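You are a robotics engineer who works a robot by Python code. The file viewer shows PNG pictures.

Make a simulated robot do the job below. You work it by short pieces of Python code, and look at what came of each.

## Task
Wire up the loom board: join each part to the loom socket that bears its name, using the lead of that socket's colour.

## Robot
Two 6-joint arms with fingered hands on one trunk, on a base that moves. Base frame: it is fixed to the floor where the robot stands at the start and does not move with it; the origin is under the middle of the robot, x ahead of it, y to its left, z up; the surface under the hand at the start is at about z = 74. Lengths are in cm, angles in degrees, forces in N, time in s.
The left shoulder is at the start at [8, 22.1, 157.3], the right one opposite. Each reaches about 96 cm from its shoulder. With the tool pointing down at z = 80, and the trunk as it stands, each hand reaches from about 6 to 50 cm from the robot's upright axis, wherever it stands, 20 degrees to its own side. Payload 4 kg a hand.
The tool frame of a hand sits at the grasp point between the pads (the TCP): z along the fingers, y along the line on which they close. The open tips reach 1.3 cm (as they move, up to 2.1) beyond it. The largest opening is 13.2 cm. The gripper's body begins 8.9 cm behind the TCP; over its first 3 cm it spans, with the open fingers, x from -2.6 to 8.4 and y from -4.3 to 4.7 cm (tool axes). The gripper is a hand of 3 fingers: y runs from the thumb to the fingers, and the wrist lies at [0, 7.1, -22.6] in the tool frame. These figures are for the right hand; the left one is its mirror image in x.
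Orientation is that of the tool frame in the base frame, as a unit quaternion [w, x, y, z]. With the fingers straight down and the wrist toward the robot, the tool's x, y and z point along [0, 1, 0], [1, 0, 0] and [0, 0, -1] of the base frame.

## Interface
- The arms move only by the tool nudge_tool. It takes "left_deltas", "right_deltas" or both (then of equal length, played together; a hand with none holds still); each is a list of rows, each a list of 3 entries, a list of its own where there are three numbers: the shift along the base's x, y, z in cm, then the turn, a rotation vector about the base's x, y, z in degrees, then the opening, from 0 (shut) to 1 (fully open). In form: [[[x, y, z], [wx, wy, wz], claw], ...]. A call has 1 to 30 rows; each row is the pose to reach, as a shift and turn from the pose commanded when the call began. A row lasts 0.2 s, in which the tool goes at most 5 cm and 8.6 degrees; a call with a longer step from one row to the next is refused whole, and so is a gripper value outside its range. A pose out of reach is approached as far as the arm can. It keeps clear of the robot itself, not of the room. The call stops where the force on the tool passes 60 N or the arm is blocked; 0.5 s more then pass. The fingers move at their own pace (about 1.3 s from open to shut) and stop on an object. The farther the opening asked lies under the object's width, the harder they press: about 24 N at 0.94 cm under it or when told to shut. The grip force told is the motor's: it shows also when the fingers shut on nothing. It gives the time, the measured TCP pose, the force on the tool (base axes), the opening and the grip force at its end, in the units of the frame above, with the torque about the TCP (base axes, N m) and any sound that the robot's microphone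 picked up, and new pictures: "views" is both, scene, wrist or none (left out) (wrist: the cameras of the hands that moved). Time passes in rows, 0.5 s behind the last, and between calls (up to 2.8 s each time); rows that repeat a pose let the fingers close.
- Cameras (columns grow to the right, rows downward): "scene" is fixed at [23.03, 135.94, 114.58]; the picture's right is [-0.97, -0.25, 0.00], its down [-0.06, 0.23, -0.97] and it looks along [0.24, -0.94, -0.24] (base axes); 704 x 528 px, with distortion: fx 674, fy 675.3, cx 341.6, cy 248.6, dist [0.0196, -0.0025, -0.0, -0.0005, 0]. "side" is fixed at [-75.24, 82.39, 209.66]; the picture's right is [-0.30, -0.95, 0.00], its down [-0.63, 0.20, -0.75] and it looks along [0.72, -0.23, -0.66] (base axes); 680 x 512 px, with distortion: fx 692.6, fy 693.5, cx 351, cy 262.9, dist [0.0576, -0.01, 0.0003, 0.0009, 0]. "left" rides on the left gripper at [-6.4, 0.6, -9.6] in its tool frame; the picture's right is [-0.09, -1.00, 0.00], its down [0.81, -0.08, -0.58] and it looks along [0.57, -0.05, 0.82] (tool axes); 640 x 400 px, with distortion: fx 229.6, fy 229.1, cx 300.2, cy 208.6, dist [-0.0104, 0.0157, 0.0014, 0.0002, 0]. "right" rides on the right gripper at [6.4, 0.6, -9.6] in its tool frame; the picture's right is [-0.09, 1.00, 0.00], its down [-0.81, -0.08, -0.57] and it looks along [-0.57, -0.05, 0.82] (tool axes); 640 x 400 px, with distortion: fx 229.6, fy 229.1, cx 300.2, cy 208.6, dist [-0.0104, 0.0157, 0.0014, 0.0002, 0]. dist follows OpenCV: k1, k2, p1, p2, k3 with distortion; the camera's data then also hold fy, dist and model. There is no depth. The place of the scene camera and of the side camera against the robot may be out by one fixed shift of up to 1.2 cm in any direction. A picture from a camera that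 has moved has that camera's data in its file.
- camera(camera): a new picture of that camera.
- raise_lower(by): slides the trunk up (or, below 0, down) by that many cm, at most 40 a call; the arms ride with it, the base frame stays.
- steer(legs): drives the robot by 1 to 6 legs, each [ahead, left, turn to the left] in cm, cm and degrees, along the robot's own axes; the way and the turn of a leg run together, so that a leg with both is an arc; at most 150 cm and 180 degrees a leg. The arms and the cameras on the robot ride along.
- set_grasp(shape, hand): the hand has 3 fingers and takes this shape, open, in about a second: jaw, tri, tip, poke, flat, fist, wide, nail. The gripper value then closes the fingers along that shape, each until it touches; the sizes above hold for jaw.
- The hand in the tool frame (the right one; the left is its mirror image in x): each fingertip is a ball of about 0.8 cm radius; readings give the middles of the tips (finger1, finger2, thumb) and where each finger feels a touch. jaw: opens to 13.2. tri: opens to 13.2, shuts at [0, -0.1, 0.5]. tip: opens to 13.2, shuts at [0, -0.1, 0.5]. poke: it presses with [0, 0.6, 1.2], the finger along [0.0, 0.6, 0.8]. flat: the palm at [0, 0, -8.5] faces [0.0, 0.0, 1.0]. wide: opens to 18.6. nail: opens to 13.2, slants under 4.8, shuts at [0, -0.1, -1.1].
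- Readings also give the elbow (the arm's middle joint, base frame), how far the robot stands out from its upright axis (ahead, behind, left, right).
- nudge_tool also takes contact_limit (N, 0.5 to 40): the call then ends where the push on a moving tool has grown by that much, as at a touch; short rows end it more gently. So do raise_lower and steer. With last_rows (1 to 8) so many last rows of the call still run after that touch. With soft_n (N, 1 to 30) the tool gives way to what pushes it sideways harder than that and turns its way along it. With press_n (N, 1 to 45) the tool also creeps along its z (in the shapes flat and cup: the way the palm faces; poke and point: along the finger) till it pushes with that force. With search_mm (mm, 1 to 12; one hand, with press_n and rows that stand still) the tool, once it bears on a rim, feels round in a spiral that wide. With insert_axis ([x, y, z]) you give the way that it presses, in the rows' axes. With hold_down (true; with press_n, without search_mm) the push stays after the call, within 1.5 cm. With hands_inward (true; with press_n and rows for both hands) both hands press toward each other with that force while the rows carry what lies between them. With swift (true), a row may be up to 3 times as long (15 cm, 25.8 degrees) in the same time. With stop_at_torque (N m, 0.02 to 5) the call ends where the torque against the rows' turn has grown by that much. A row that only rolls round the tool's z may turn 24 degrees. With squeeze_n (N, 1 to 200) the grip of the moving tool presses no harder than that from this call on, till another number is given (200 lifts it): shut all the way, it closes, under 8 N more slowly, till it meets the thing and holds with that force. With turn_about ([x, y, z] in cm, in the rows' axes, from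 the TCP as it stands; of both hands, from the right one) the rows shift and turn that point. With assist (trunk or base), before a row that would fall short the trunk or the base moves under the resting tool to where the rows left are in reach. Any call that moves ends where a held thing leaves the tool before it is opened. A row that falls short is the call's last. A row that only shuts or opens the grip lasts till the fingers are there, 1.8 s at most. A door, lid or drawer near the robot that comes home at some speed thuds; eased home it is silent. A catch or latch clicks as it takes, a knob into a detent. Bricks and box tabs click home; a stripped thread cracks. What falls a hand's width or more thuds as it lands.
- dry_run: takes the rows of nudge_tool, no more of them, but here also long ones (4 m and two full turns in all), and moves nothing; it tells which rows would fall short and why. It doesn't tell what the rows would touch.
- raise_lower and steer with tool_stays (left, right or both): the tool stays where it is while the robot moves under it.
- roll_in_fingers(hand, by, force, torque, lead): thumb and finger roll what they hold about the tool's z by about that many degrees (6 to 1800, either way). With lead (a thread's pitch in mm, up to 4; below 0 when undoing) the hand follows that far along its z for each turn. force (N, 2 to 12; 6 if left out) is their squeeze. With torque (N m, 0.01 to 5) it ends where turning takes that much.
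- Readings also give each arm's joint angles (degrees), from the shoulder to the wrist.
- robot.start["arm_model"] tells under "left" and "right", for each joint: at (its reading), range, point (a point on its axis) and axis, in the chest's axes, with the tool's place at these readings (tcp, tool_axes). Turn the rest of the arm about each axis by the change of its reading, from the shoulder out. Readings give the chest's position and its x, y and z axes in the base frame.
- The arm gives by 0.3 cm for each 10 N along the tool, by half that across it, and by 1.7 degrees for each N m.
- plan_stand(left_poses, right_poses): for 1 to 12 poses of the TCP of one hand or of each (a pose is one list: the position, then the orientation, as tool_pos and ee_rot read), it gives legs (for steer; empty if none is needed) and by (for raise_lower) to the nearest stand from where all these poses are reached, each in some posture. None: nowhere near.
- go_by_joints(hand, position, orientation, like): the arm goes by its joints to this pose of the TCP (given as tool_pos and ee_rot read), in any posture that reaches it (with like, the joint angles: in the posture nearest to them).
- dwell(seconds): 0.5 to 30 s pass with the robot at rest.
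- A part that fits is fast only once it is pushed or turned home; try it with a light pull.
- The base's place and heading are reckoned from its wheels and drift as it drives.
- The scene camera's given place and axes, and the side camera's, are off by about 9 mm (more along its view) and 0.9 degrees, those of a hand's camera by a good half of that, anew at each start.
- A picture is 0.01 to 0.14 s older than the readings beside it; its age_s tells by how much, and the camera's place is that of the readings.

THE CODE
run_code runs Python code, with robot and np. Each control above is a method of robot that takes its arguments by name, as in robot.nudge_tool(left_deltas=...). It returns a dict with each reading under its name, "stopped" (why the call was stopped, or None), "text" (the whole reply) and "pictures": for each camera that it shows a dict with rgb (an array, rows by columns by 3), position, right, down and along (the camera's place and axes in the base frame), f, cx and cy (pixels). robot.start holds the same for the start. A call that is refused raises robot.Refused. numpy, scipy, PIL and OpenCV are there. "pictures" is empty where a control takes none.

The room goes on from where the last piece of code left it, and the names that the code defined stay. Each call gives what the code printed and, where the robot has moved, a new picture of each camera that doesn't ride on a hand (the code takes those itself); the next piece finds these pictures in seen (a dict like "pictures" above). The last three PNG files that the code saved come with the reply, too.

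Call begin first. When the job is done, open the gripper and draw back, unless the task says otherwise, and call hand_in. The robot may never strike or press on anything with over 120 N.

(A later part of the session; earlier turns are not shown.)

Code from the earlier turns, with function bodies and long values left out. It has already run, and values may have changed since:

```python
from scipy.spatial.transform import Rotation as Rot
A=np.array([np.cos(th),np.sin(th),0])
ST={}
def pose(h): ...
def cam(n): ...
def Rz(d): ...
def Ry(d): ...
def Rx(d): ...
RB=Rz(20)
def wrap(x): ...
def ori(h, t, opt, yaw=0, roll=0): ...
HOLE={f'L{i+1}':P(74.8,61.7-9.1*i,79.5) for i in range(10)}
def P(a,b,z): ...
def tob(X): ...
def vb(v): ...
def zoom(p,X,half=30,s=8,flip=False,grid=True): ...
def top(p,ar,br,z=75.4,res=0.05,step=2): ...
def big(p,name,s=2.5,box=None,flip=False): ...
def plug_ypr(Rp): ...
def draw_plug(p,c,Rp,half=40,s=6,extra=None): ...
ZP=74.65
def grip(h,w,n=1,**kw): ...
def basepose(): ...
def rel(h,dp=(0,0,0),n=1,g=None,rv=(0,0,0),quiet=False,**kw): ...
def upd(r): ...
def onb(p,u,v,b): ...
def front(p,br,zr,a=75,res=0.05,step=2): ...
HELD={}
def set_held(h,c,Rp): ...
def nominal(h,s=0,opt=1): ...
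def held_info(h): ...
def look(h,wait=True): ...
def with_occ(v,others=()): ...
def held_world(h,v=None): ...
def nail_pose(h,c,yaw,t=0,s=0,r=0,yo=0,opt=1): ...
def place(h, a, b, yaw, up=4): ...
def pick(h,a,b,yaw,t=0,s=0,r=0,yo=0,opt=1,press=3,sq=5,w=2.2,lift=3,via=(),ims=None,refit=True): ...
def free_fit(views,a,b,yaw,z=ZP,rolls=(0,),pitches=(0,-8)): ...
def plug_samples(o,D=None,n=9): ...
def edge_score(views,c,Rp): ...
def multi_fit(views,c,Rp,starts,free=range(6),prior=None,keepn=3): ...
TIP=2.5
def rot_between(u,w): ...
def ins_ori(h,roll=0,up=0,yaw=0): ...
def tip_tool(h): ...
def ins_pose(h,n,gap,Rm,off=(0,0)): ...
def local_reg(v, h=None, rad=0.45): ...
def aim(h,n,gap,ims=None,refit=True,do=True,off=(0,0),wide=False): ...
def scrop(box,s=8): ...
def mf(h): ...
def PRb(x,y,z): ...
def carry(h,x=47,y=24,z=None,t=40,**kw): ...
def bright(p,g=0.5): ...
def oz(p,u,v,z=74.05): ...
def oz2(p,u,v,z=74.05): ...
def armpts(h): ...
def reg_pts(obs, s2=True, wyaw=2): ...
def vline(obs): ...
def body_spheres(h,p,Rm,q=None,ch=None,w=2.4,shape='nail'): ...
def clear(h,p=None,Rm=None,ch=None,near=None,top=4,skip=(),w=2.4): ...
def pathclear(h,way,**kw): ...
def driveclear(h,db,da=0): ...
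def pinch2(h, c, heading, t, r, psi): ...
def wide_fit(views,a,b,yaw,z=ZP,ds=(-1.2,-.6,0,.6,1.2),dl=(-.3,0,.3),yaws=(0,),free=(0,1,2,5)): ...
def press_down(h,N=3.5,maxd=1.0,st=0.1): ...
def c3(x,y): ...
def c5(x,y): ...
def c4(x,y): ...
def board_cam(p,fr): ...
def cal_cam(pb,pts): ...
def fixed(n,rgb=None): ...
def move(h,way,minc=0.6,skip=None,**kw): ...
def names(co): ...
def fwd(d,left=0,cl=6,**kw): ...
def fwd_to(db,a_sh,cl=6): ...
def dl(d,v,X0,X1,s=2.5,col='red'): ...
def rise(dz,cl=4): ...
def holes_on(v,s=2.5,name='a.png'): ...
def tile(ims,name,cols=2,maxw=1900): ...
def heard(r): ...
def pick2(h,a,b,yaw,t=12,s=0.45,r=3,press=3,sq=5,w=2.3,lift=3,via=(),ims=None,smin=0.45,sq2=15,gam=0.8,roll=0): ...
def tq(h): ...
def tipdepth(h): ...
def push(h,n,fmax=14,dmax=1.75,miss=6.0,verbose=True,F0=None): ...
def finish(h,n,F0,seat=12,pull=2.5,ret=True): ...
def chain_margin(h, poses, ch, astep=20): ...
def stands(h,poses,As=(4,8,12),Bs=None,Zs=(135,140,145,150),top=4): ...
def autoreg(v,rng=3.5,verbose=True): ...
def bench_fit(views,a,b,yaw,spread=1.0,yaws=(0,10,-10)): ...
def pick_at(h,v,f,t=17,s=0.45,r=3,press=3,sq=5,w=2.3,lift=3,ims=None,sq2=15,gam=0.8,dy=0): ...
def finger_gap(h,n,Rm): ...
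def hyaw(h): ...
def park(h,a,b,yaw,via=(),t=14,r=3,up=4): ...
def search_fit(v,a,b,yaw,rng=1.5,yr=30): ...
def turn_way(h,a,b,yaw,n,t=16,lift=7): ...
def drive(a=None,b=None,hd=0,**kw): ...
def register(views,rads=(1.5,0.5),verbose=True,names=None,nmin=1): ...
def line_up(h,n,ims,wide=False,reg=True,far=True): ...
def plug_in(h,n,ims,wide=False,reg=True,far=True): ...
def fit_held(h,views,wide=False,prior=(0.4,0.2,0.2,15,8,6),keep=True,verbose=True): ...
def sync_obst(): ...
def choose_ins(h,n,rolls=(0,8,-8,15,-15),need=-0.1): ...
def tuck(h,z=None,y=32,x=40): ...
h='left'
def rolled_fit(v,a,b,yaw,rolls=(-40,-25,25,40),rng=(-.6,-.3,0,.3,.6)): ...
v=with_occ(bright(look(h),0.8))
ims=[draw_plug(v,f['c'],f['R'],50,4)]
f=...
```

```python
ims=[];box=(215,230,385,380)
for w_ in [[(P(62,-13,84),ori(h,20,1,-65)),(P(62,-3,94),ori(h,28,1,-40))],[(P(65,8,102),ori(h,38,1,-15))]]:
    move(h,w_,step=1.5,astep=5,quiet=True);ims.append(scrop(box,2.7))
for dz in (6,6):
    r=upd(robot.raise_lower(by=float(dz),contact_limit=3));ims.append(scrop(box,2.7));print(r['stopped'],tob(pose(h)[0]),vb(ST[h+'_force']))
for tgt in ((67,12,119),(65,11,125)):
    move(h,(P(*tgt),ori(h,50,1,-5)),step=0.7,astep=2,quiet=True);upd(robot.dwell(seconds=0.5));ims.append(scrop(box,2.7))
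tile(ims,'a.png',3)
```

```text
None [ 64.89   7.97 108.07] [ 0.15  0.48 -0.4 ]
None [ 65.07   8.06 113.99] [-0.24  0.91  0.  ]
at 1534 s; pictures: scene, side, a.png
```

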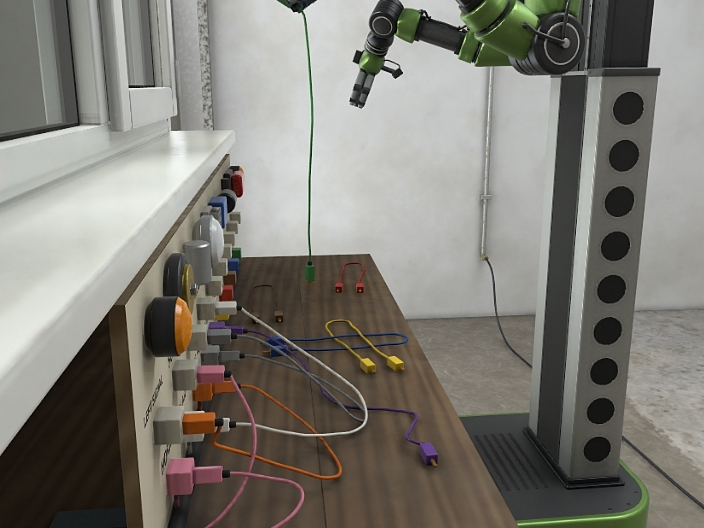

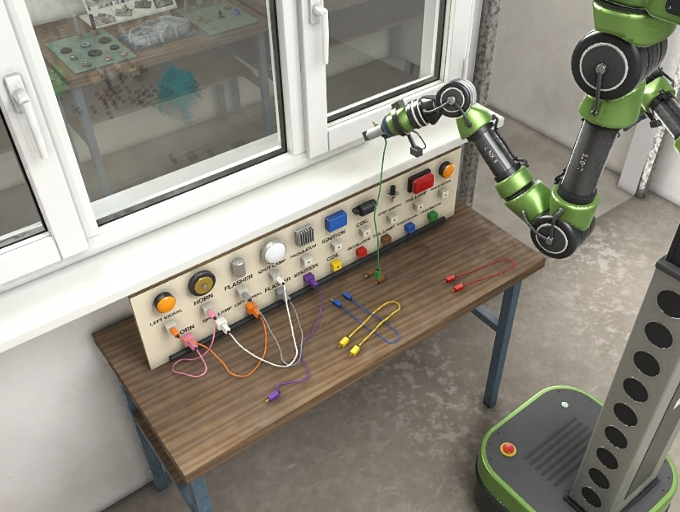

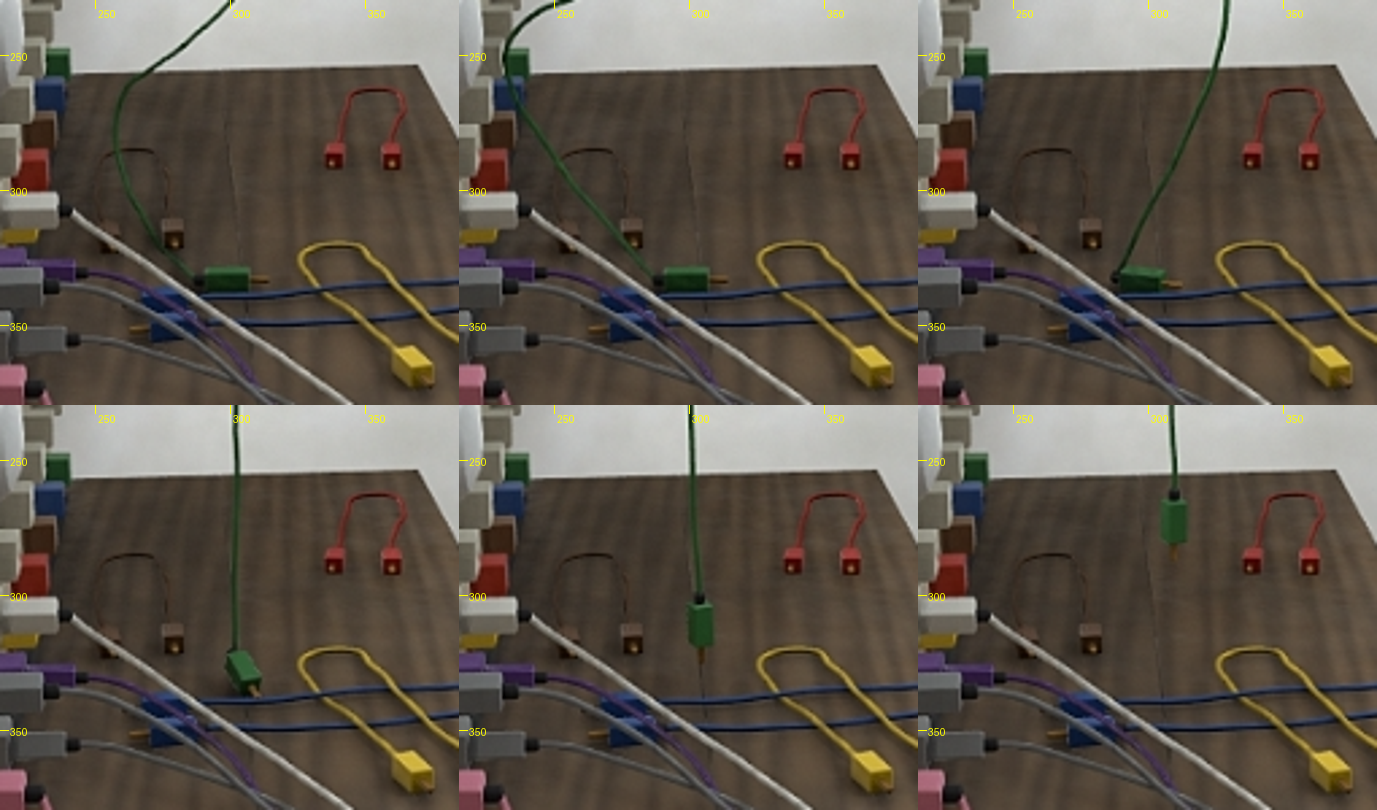

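```python
ims=[];box=(420,170,560,310)
def sidecrop(box,s=3.3): return big(cam('side'),None,s,box)
move(h,[(P(66,-28,124),ori(h,50,1,-15))],step=1.5,astep=3,quiet=True);upd(robot.dwell(seconds=1.5))
move(h,(P(70,-33,119.5),None),step=0.7,quiet=True);upd(robot.dwell(seconds=1.5));ims.append(sidecrop(box))
move(h,[(P(70,-33,116.3),None),(P(68,-32.3,114.3),None),(P(63,-30.5,111.5),ori(h,47,1,-15))],step=0.7,astep=3,quiet=True);ims.append(sidecrop(box))
move(h,[(P(52,-25,105),ori(h,38,1,-15))],step=1.0,astep=4,quiet=True);ims.append(sidecrop(box));ims.append(scrop((220,200,360,320),3.3))
tile(ims,'a.png',4)
```

```text
at 1554 s; pictures: scene, side, a.png
```

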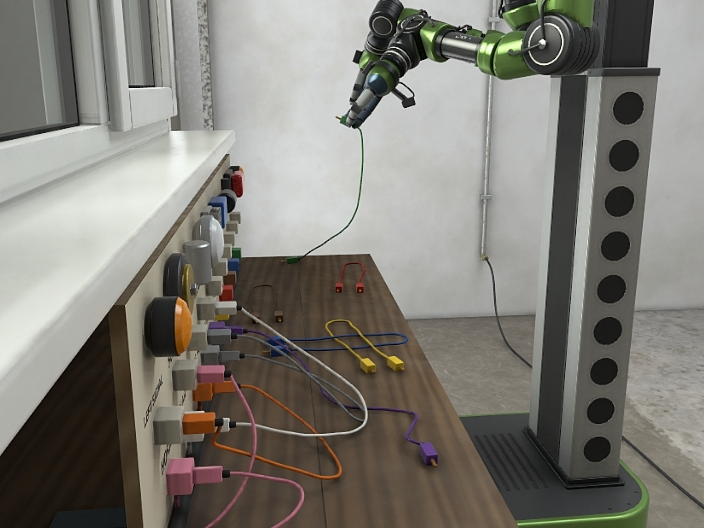

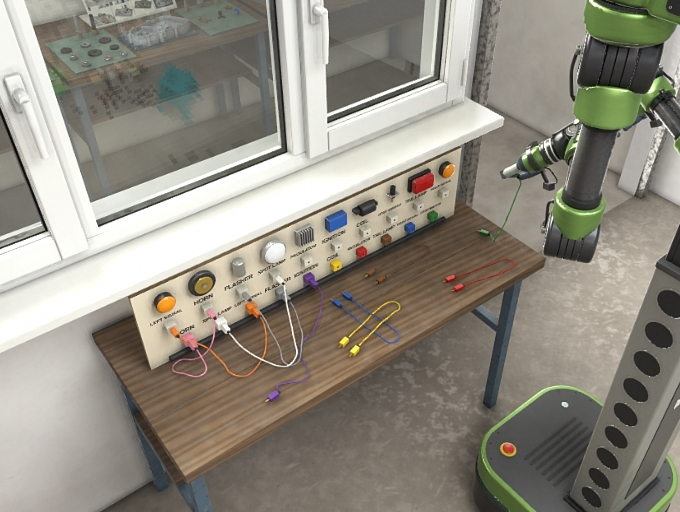

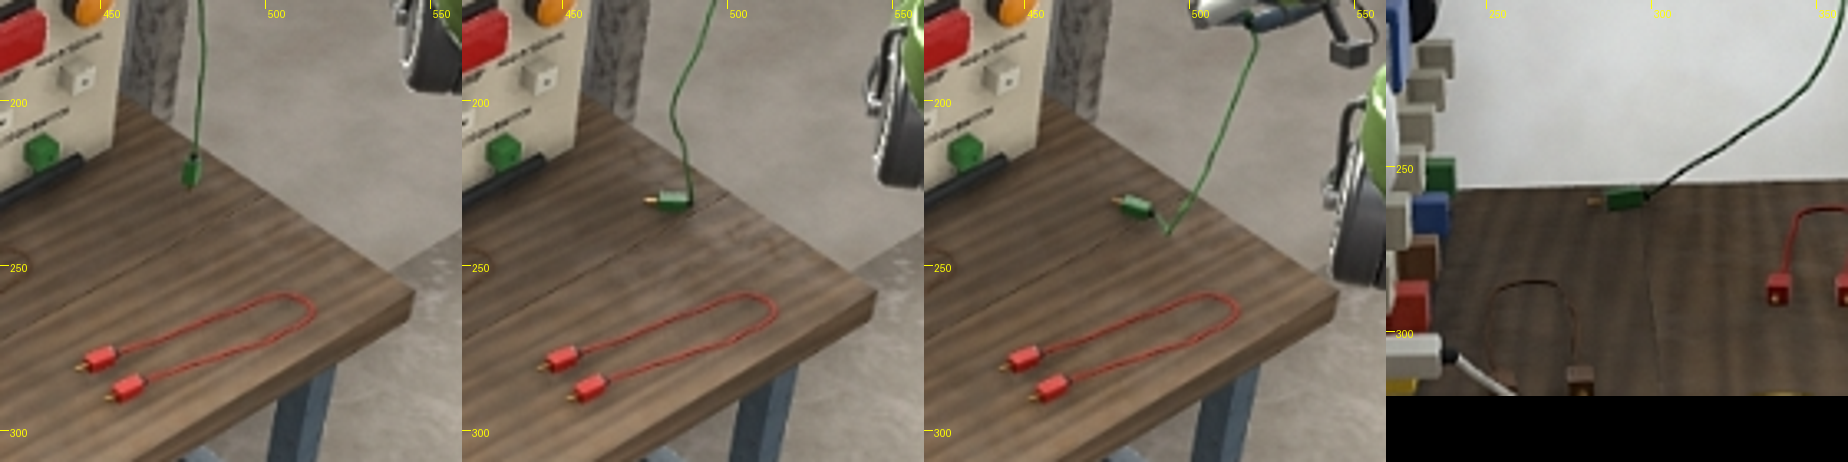

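```python
r=upd(robot.raise_lower(by=-12.0));print(tob(pose(h)[0]),tob(pose('right')[0]))
move(h,[(P(56,-21,87),ori(h,24,1,-8)),(P(63,-20.4,82),ins_ori(h,0,0))],step=1.2,astep=4,quiet=True)
ims=[]
try: res,F0=plug_in(h,'L10',ims,wide=True)
finally:
    if ims: tile(ims,'a.png',3)
```

```text
[ 51.94 -24.96  93.08] [ 46.27 -59.23  95.91]
register: ['L7', 'L8', 'L10', 'U8', 'U9', 'U10'] med px 0.17 inl 6 dyaw -0.23 shift [-0.16  0.03 -0.05] ORGz -0.05
  held c_tool [ 0.49 -0.07 -0.61] yaw 6.0 pin-up -12.3 roll 34.2 tip_tool [ 2.91 -0.33 -0.07] s 0.633
  ins: clear 0.0 up 4.0 roll 0 margin 11 finger 0.1
  held c_tool [ 0.55 -0.1  -0.49] yaw 5.9 pin-up -11.5 roll 32.0 tip_tool [ 2.99 -0.36  0.  ] s 0.559
  holes ['L8'] shift [-0.04  0.03 -0.03] res 0.1
  hole-tip [ 2.65 -0.1   0.05] plug ypr [-0.28  4.87 30.74]
  ins: clear -0.0 up 4.0 roll 0 margin 11 finger 0.19
  held c_tool [ 0.56 -0.1  -0.48] yaw 5.9 pin-up -11.4 roll 31.5 tip_tool [ 3.   -0.35  0.02] s 0.558
  holes ['L8'] shift [-0.04  0.03 -0.02] res 0.1
  hole-tip [ 2.66 -0.08  0.06] plug ypr [-0.28  4.99 30.27]
  held c_tool [ 0.53 -0.1  -0.51] yaw 5.9 pin-up -11.3 roll 32.3 tip_tool [ 2.97 -0.35 -0.03] s 0.545
  holes ['L8'] shift [-0.01  0.04  0.1 ] res 0.1
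  hole-tip [1.8  0.04 0.01] plug ypr [-0.26  5.19 31.06]
d -0.49 F [-0.3 -0.8 -0.3] T [-0.02  0.04 -0.01] 
d -0.29 F [ 0.2 -0.6  0.2] T [-0.01  0.04  0.  ] 
d -0.11 F [ 0.2 -0.3 -0.1] T [-0.02  0.02  0.02] 
d 0.12 F [-0.6 -0.3 -0.1] T [-0.03  0.05 -0.03] 
d 0.14 F [-1.9 -1.3 -0.5] T [-0.03  0.04 -0.03] 
d 0.23 F [-2.9 -0.9 -0.9] T [-0.05  0.05  0.04] 
d 0.28 F [-4.1 -0.8 -0.2] T [-0.01  0.01 -0.06] 
d 0.31 F [-6.1 -0.  -0.2] T [-0.04  0.   -0.02] 
d 0.58 F [-6.5 -1.1 -0.3] T [-0.01  0.    0.  ] 
d 0.60 F [-9.7 -0.2 -0.4] T [-0.01  0.03  0.03] 
d 0.63 F [-12.7   0.4   0.7] T [-0.05 -0.06  0.01] 
d 0.59 F [-14.9  -1.2   1.5] T [-0.03 -0.02 -0.04] 
d 0.62 F [-17.5   0.    1.6] T [ 0.02 -0.08 -0.04] 
  L10 nosnap
at 1581 s; pictures: scene, side, a.png
```

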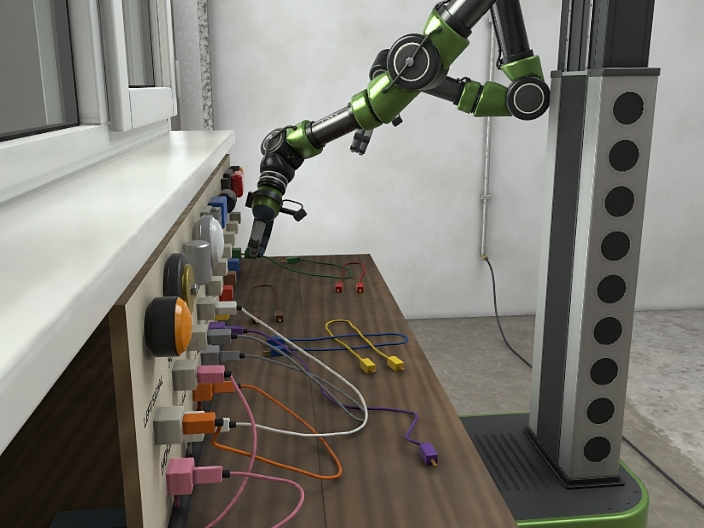

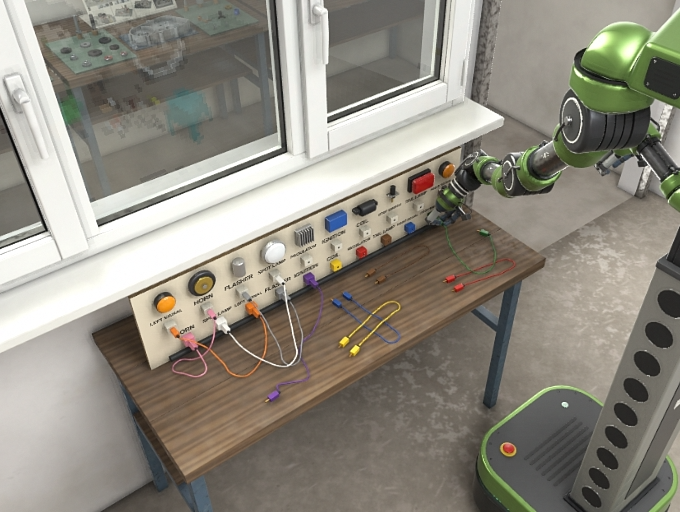

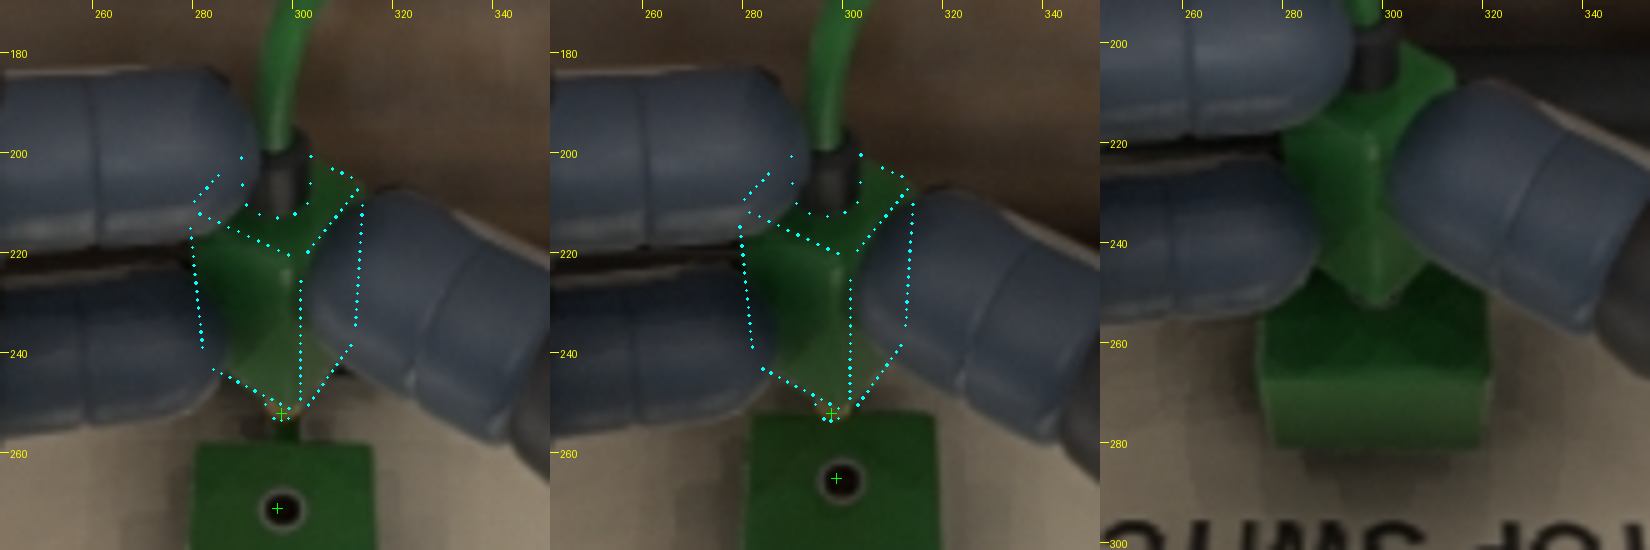

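```python
def turn_about(h,X,rv,n=2):
    p,Rm=pose(h);Q=Rot.from_rotvec(np.radians(RB@np.array(rv,float))).as_matrix()
    d=vb(X+Q@(p-X)-p);return rel(h,d,n,rv=rv,quiet=True)
n='L10'
for i in range(3): rel(h,(-0.2,0,0),1,quiet=True)
upd(robot.dwell(seconds=0.5));print(round(tipdepth(h),2),(mf(h)-F0).round(1),tq(h))
turn_about(h,HOLE[n]+0.2*A,(0,4.5,0),3);upd(robot.dwell(seconds=0.5));print(round(tipdepth(h),2),(mf(h)-F0).round(1),tq(h))
res,_=push(h,n,fmax=15,F0=F0);print(res)
if res=='home': finish(h,n,F0)
v=look(h);tile([zoom(v,HOLE[n],55,5),scrop((215,160,305,280),4.6)],'a.png')
```

```text
0.61 [-5.7  0.1 -0.8] [-0.02  0.02  0.05]
0.64 [-3.2 -0.9 -0.6] [-0.03  0.01  0.05]
d 0.78 F [-6.8  0.2 -0.3] T [-0.06 -0.05  0.02] 
d 0.81 F [-8.3  0.5  0.4] T [-0.02 -0.04  0.  ] 
d 0.84 F [-13.3   0.4   3. ] T [-0.05 -0.09  0.  ] 
d 0.86 F [-13.6  -1.3   1.2] T [-0.02 -0.08  0.  ] 
d 0.84 F [-17.8  -0.9   3.5] T [-0.03 -0.16 -0.07] 
nosnap
at 1591 s; pictures: scene, side, a.png
```

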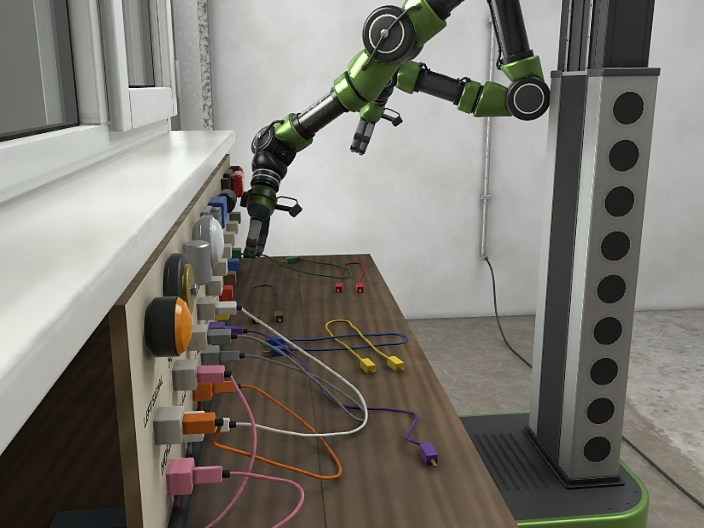

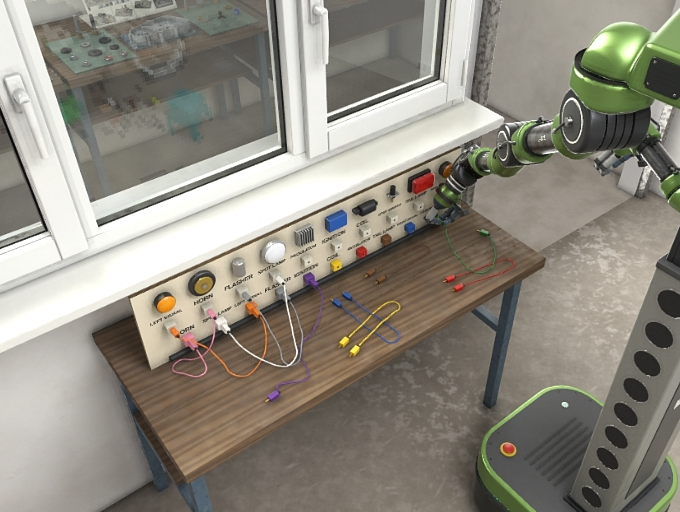

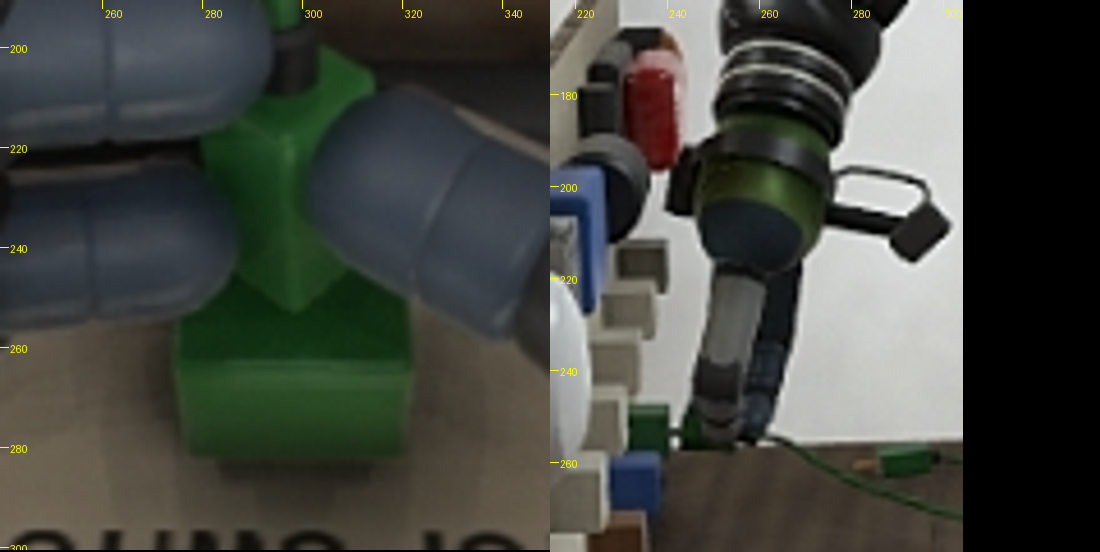

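```python
for i in range(8): rel(h,(-0.25,0,0),1,quiet=True)
upd(robot.dwell(seconds=0.5));print(round(tipdepth(h),2),(mf(h)-F0).round(1))
rel(h,(-4,0,0),4,quiet=True)
park(h,66,-19,0,t=12,r=0,up=3)
v=with_occ(bright(look(h),0.7));f=rolled_fit(v,66,-19,0,rolls=(0,-30,30))
ims=[draw_plug(v,f['c'],f['R'],50,4),big(v,None,1)]
tile(ims,'a.png',2)
```

```text
-0.49 [-0.3 -0.2 -0.2]
STOPPED stopped in row 5 (left hand): the force on the tool changed by as much as was asked; the commanded pose now lies on the row's line, as far along as the tool got
  rolled fit [ 66.29 -18.75  74.41] [ -6.15   3.16 -28.  ] 0.317
at 1605 s; pictures: scene, side, a.png
```

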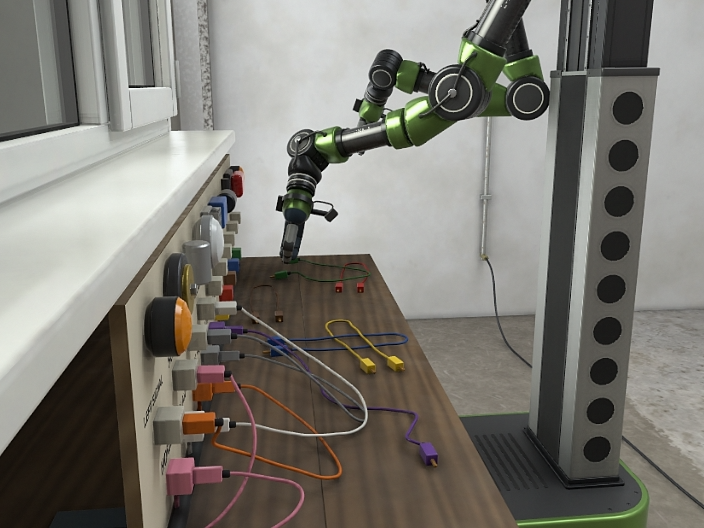

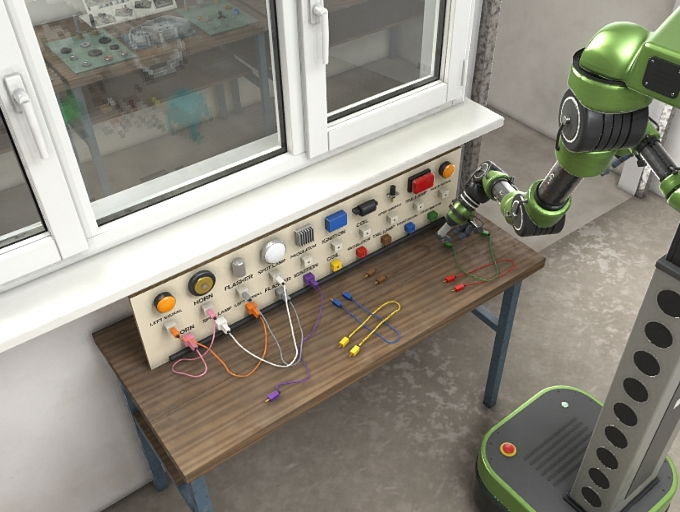

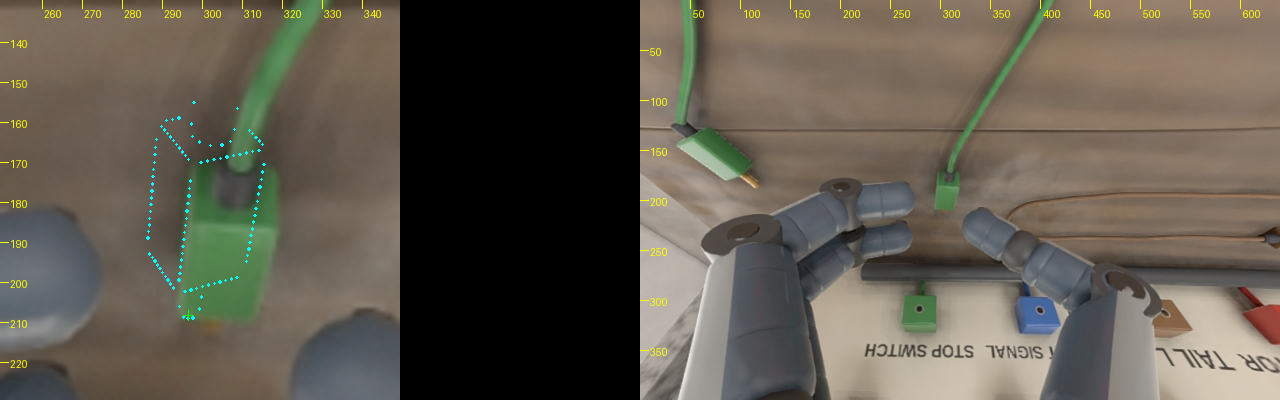

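```python
def any_fit(v,a,b,yaw,rolls=(0,),pitches=(0,8,16,24),rng=(-.6,0,.6)):
    out=[]
    for ro in rolls:
      for pi_ in pitches:
        z=74.04+0.65*abs(np.sin(np.radians(ro)))+0.61*np.cos(np.radians(ro))+1.3*np.sin(np.radians(pi_))
        r_=multi_fit([v],P(a,b,z),RB@Rz(yaw)@Ry(pi_)@Rx(ro),[(d,l,0,0,0,0) for d in rng for l in(-.5,0,.5)],prior=(2,2,0.15,15,8,20),keepn=2)
        out+=r_[:1]
    best=max(out,key=lambda f:f['s'])
    best['yaw']=yaw+wrap(plug_ypr(best['R'])[0]-yaw);print('  any fit',tob(best['c']),plug_ypr(best['R']),best['s']);return best
f=any_fit(v,67.2,-18.3,-2)
tile([draw_plug(v,f['c'],f['R'],50,4),scrop((255,245,315,300),7)],'a.png',2)
```

```text
any fit [ 66.54 -18.39  75.14] [ -4.96 -11.58   0.81] 0.888
at 1605 s; pictures: a.png
```

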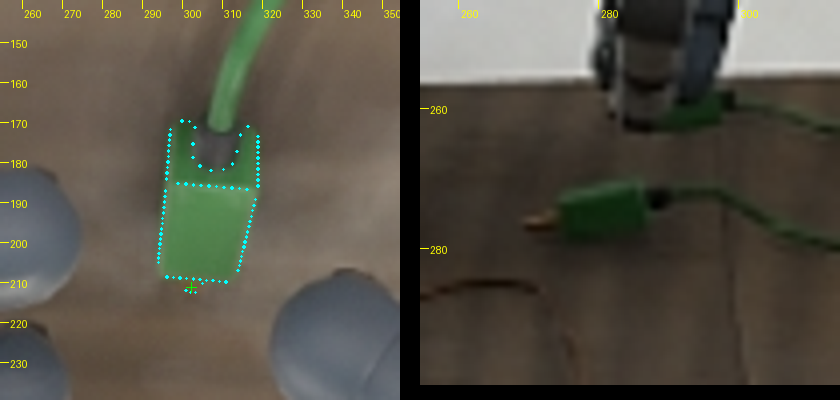

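```python
ims=[];pit=f['R'];f['c']=P(*tob(f['c'])[:2],ZP)
try:
    f=pick_at(h,v,f,t=12,s=0.5,r=0,ims=ims)
finally: tile(ims,'a.png',3)
```

```text
z plan 74.05 74.17 74.06 74.03 w 0.82
  expect c_tool [ 0.23 -0.03 -0.76] yaw 0.0 pin-up -12.3 roll -0.1 tip_tool [ 2.68 -0.03 -0.23]
   tips [[-1.16, 1.19, -1.12], [1.21, 1.25, -1.15], [0.02, -1.09, -1.29]] touch [[-0.89, 0.72, -1.18], [1.2, 0.72, -1.09], [0.06, -0.54, -1.16]] w 0.75 gf 10.6
  held c_tool [ 0.46 -0.01 -1.02] yaw 9.7 pin-up -22.0 roll 3.9 tip_tool [ 2.74 -0.4  -0.08] s 0.644
at 1613 s; pictures: scene, side, a.png
```

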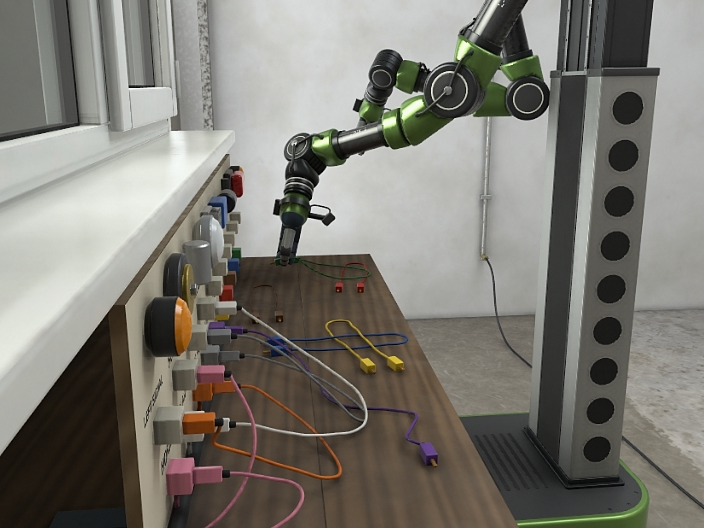

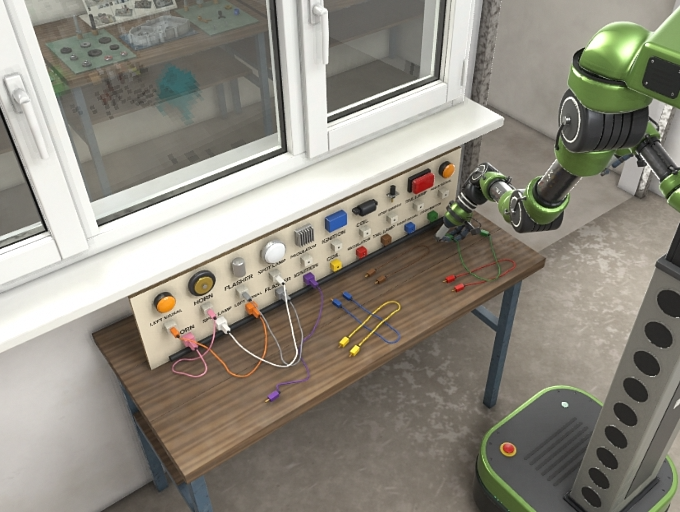

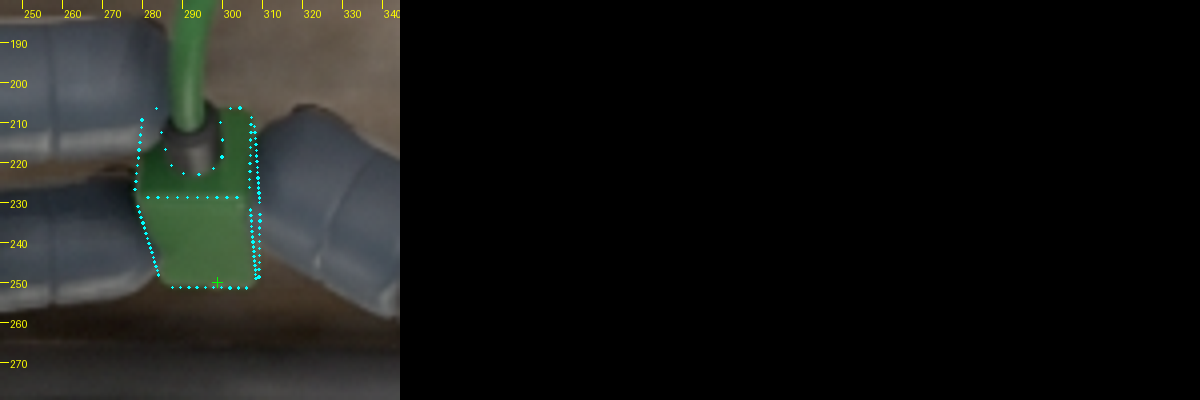

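```python
def aim(h,n,gap,ims=None,refit=True,do=True,off=(0,0),wide=False,gam=0.7):
    v=with_occ(bright(look(h),gam))
    if refit: f=fit_held(h,[v],wide=wide)
    sh,O=local_reg(v,h);c,Rp=held_world(h,v);tip=c+TIP*Rp[:,0]
    e=vb(HOLE[n]+sh-tip);print('  hole-tip',e,'plug ypr',plug_ypr(Rp))
    if ims is not None: ims.append(draw_plug(v,c,Rp,55,5,[HOLE[n]+sh]))
    if do:
        d=e-np.array([gap,-off[0],-off[1]]);rel(h,d,max(1,int(np.ceil(np.linalg.norm(d)/0.5))),quiet=True,contact_limit=3)
    return e,v
move(h,[(P(65,-20,81),ins_ori(h,0,0))],step=1.2,astep=4,quiet=True)
ims=[]
try: res,F0=plug_in(h,'L10',ims)
finally:
    if ims: tile(ims,'a.png',3)
```

```text
register: ['L8', 'L10', 'U8', 'U9', 'U10'] med px 0.1 inl 5 dyaw 0.17 shift [-0.01  0.08  0.08] ORGz 0.03
  held c_tool [ 0.43 -0.05 -1.04] yaw 11.4 pin-up -21.7 roll 5.6 tip_tool [ 2.71 -0.51 -0.11] s 0.625
  ins: clear 1.1 up 0.0 roll 0 margin 24 finger 0.08
  held c_tool [ 0.38 -0.04 -1.1 ] yaw 11.6 pin-up -22.1 roll 5.5 tip_tool [ 2.65 -0.51 -0.16] s 0.635
  holes ['L8', 'L10'] shift [ 0.06 -0.02 -0.18] res 0.9
  hole-tip [ 3.06 -0.24 -0.17] plug ypr [ 0.06 -0.45  1.18]
  ins: clear 1.1 up 0.0 roll 0 margin 24 finger 0.01
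  held c_tool [ 0.42 -0.03 -1.06] yaw 11.0 pin-up -21.7 roll 4.6 tip_tool [ 2.7  -0.47 -0.13] s 0.65
  holes ['L8', 'L10'] shift [ 0.05 -0.02 -0.18] res 0.9
  hole-tip [ 3.01 -0.19 -0.16] plug ypr [-0.45 -0.03  0.58]
  held c_tool [ 0.39 -0.02 -1.08] yaw 10.7 pin-up -22.2 roll 5.0 tip_tool [ 2.66 -0.45 -0.14] s 0.66
  holes ['L10'] shift [-0.03  0.08 -0.15] res 0.1
  hole-tip [1.84 0.02 0.03] plug ypr [-0.73 -0.39  1.07]
   d 1.06 F [-8.3  1.2  1. ] T [-0.03 -0.13  0.03] heard: snap
  L10 home
  seat d 1.20 F [-14.9  -0.5   1.2]; pull d 0.94 F [4.7 1.4 0.8]
at 1649 s; pictures: scene, side, a.png
```

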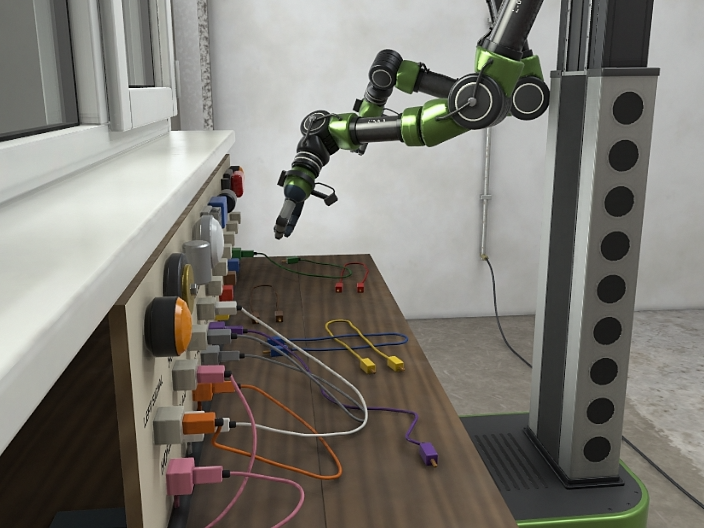

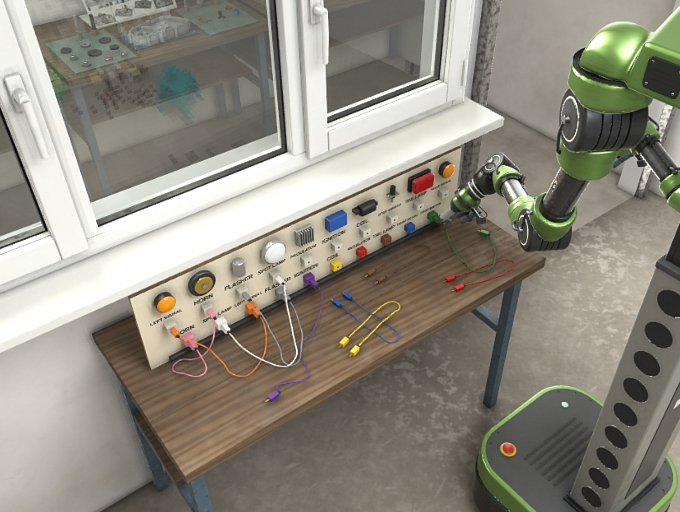

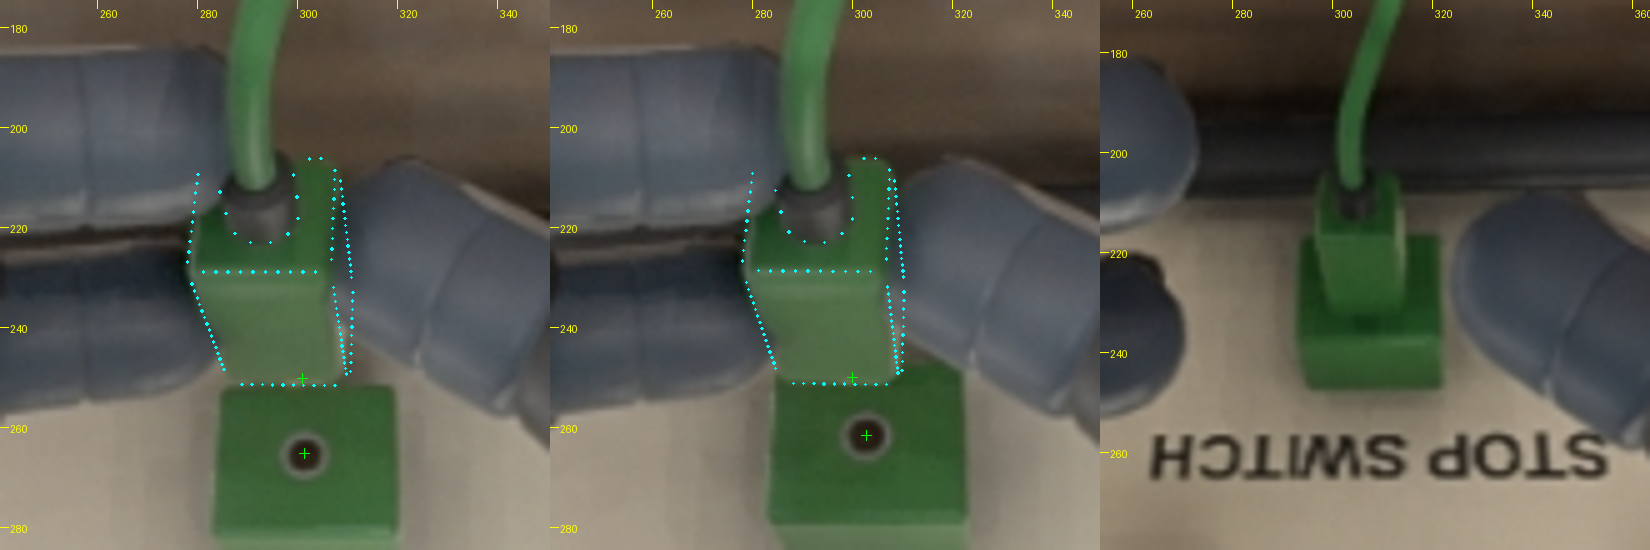

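```python
sync_obst();tuck('left',y=46,x=34);tuck('right')
print(stands('right',turn_way('right',50.8,29.3,105,'L6'),As=(10,),Zs=(146,),top=6))
drive(10,17,0)
h='right';move(h,(P(52,12,90),ori(h,16,1,20)),step=3.5,quiet=True)
v=with_occ(look(h));register([v],(1.0,0.4));print(basepose())
ims=[]
try: f=pick2(h,50.8,29.3,105,t=16,s=0.5,r=0,ims=ims,smin=0.55,via=[(P(51,24,85),ori(h,16,1,70))])
finally:
    if ims: tile(ims,'a.png',3)
```

```text
[(19.4, 10, 22.0, 146), (2.9, 10, 30.0, 146)]
base [10.2 16.1  0.6] None
register: ['L6', 'L8', 'L9', 'U5', 'U6'] med px 0.17 inl 5 dyaw -0.36 shift [0.32 0.09 0.02] ORGz 0.05
(np.float64(9.86530056257656), np.float64(16.61755753294669), np.float64(0.9747018789558801))
  bench fit [50.58 28.8  74.65] 109.0 s 0.768
  z plan 74.15 74.11 74.04 74.05 w 0.93
  expect c_tool [-0.44 -0.26 -0.6 ] yaw -0.1 pin-up -16.3 roll -0.4 tip_tool [-2.84 -0.26  0.1 ]
   tips [[1.19, 1.27, -1.12], [-1.23, 1.23, -1.06], [-0.03, -1.26, -1.31]] touch [[0.78, 0.83, -0.74], [-0.98, 0.67, -0.87], [-0.15, -0.51, -1.24]] w 0.86 gf 10.7
  held c_tool [-0.35 -0.18 -0.56] yaw -1.3 pin-up -16.5 roll -0.8 tip_tool [-2.75 -0.24  0.15] s 0.421
at 1672 s; pictures: scene, side, a.png
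```

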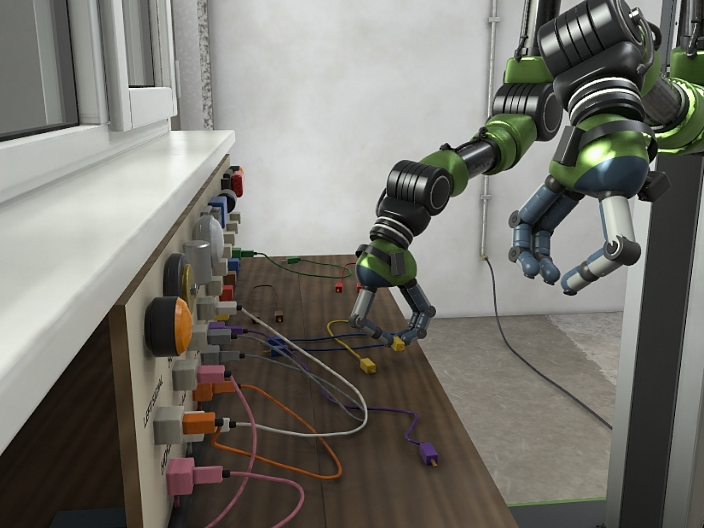

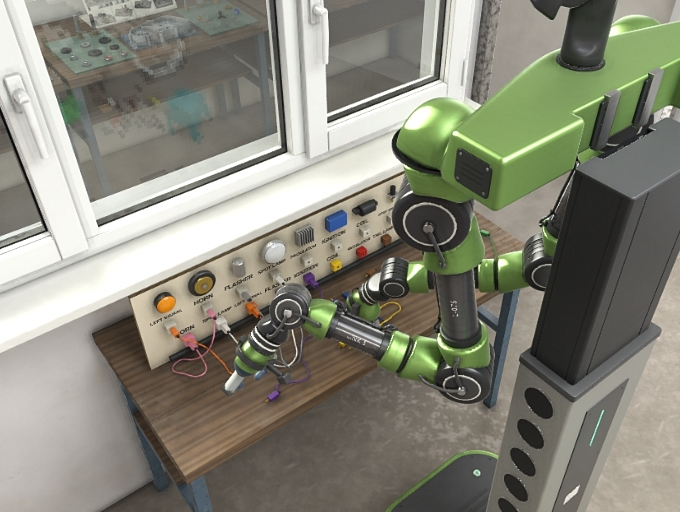

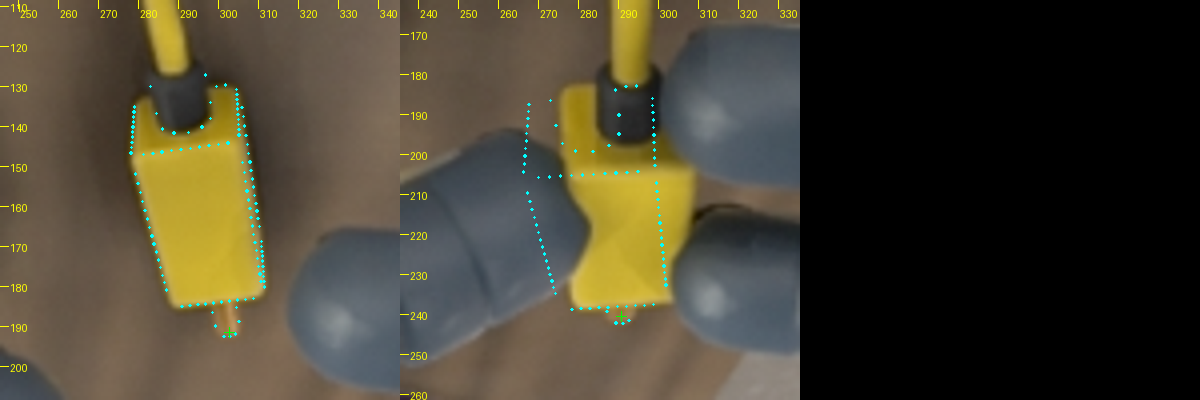

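```python
_fit_held=fit_held
def fit_held(h,views,wide=False,**kw):
    if wide:
        c,Rp=HELD[h];c=c.copy();c[1]=0.04 if h=='right' else -0.1;HELD[h]=(c,Rp)
    return _fit_held(h,views,wide,**kw)
v=with_occ(bright(look(h),0.8));f=fit_held(h,[v],wide=True);im0=draw_plug(v,f['c'],f['R'],50,4)
ims=[im0];box=(255,250,425,400)
for w_ in [[(P(51,25,84),ori(h,20,1,85)),(P(54,16,92),ori(h,28,1,50))],[(P(59,10,100),ori(h,38,1,20))]]:
    move(h,w_,step=1.5,astep=5,quiet=True);ims.append(scrop(box,2.7))
for dz in (6,6):
    r=upd(robot.raise_lower(by=float(dz),contact_limit=3));ims.append(scrop(box,2.7));print(r['stopped'],tob(pose(h)[0]),vb(ST[h+'_force']))
move(h,(P(61,8,116),ori(h,46,1,15)),step=0.6,astep=2,quiet=True);upd(robot.dwell(seconds=0.5));ims.append(scrop(box,2.7))
tile(ims,'a.png',3)
```

```text
held c_tool [-0.28  0.08 -0.61] yaw -7.6 pin-up -15.5 roll -7.9 tip_tool [-2.67 -0.24  0.06] s 0.705
None [ 59.    10.2  105.99] [-0.28 -0.23 -0.4 ]
None [ 58.92  10.1  112.1 ] [-0.52 -0.68 -0.1 ]
at 1691 s; pictures: scene, side, a.png
```

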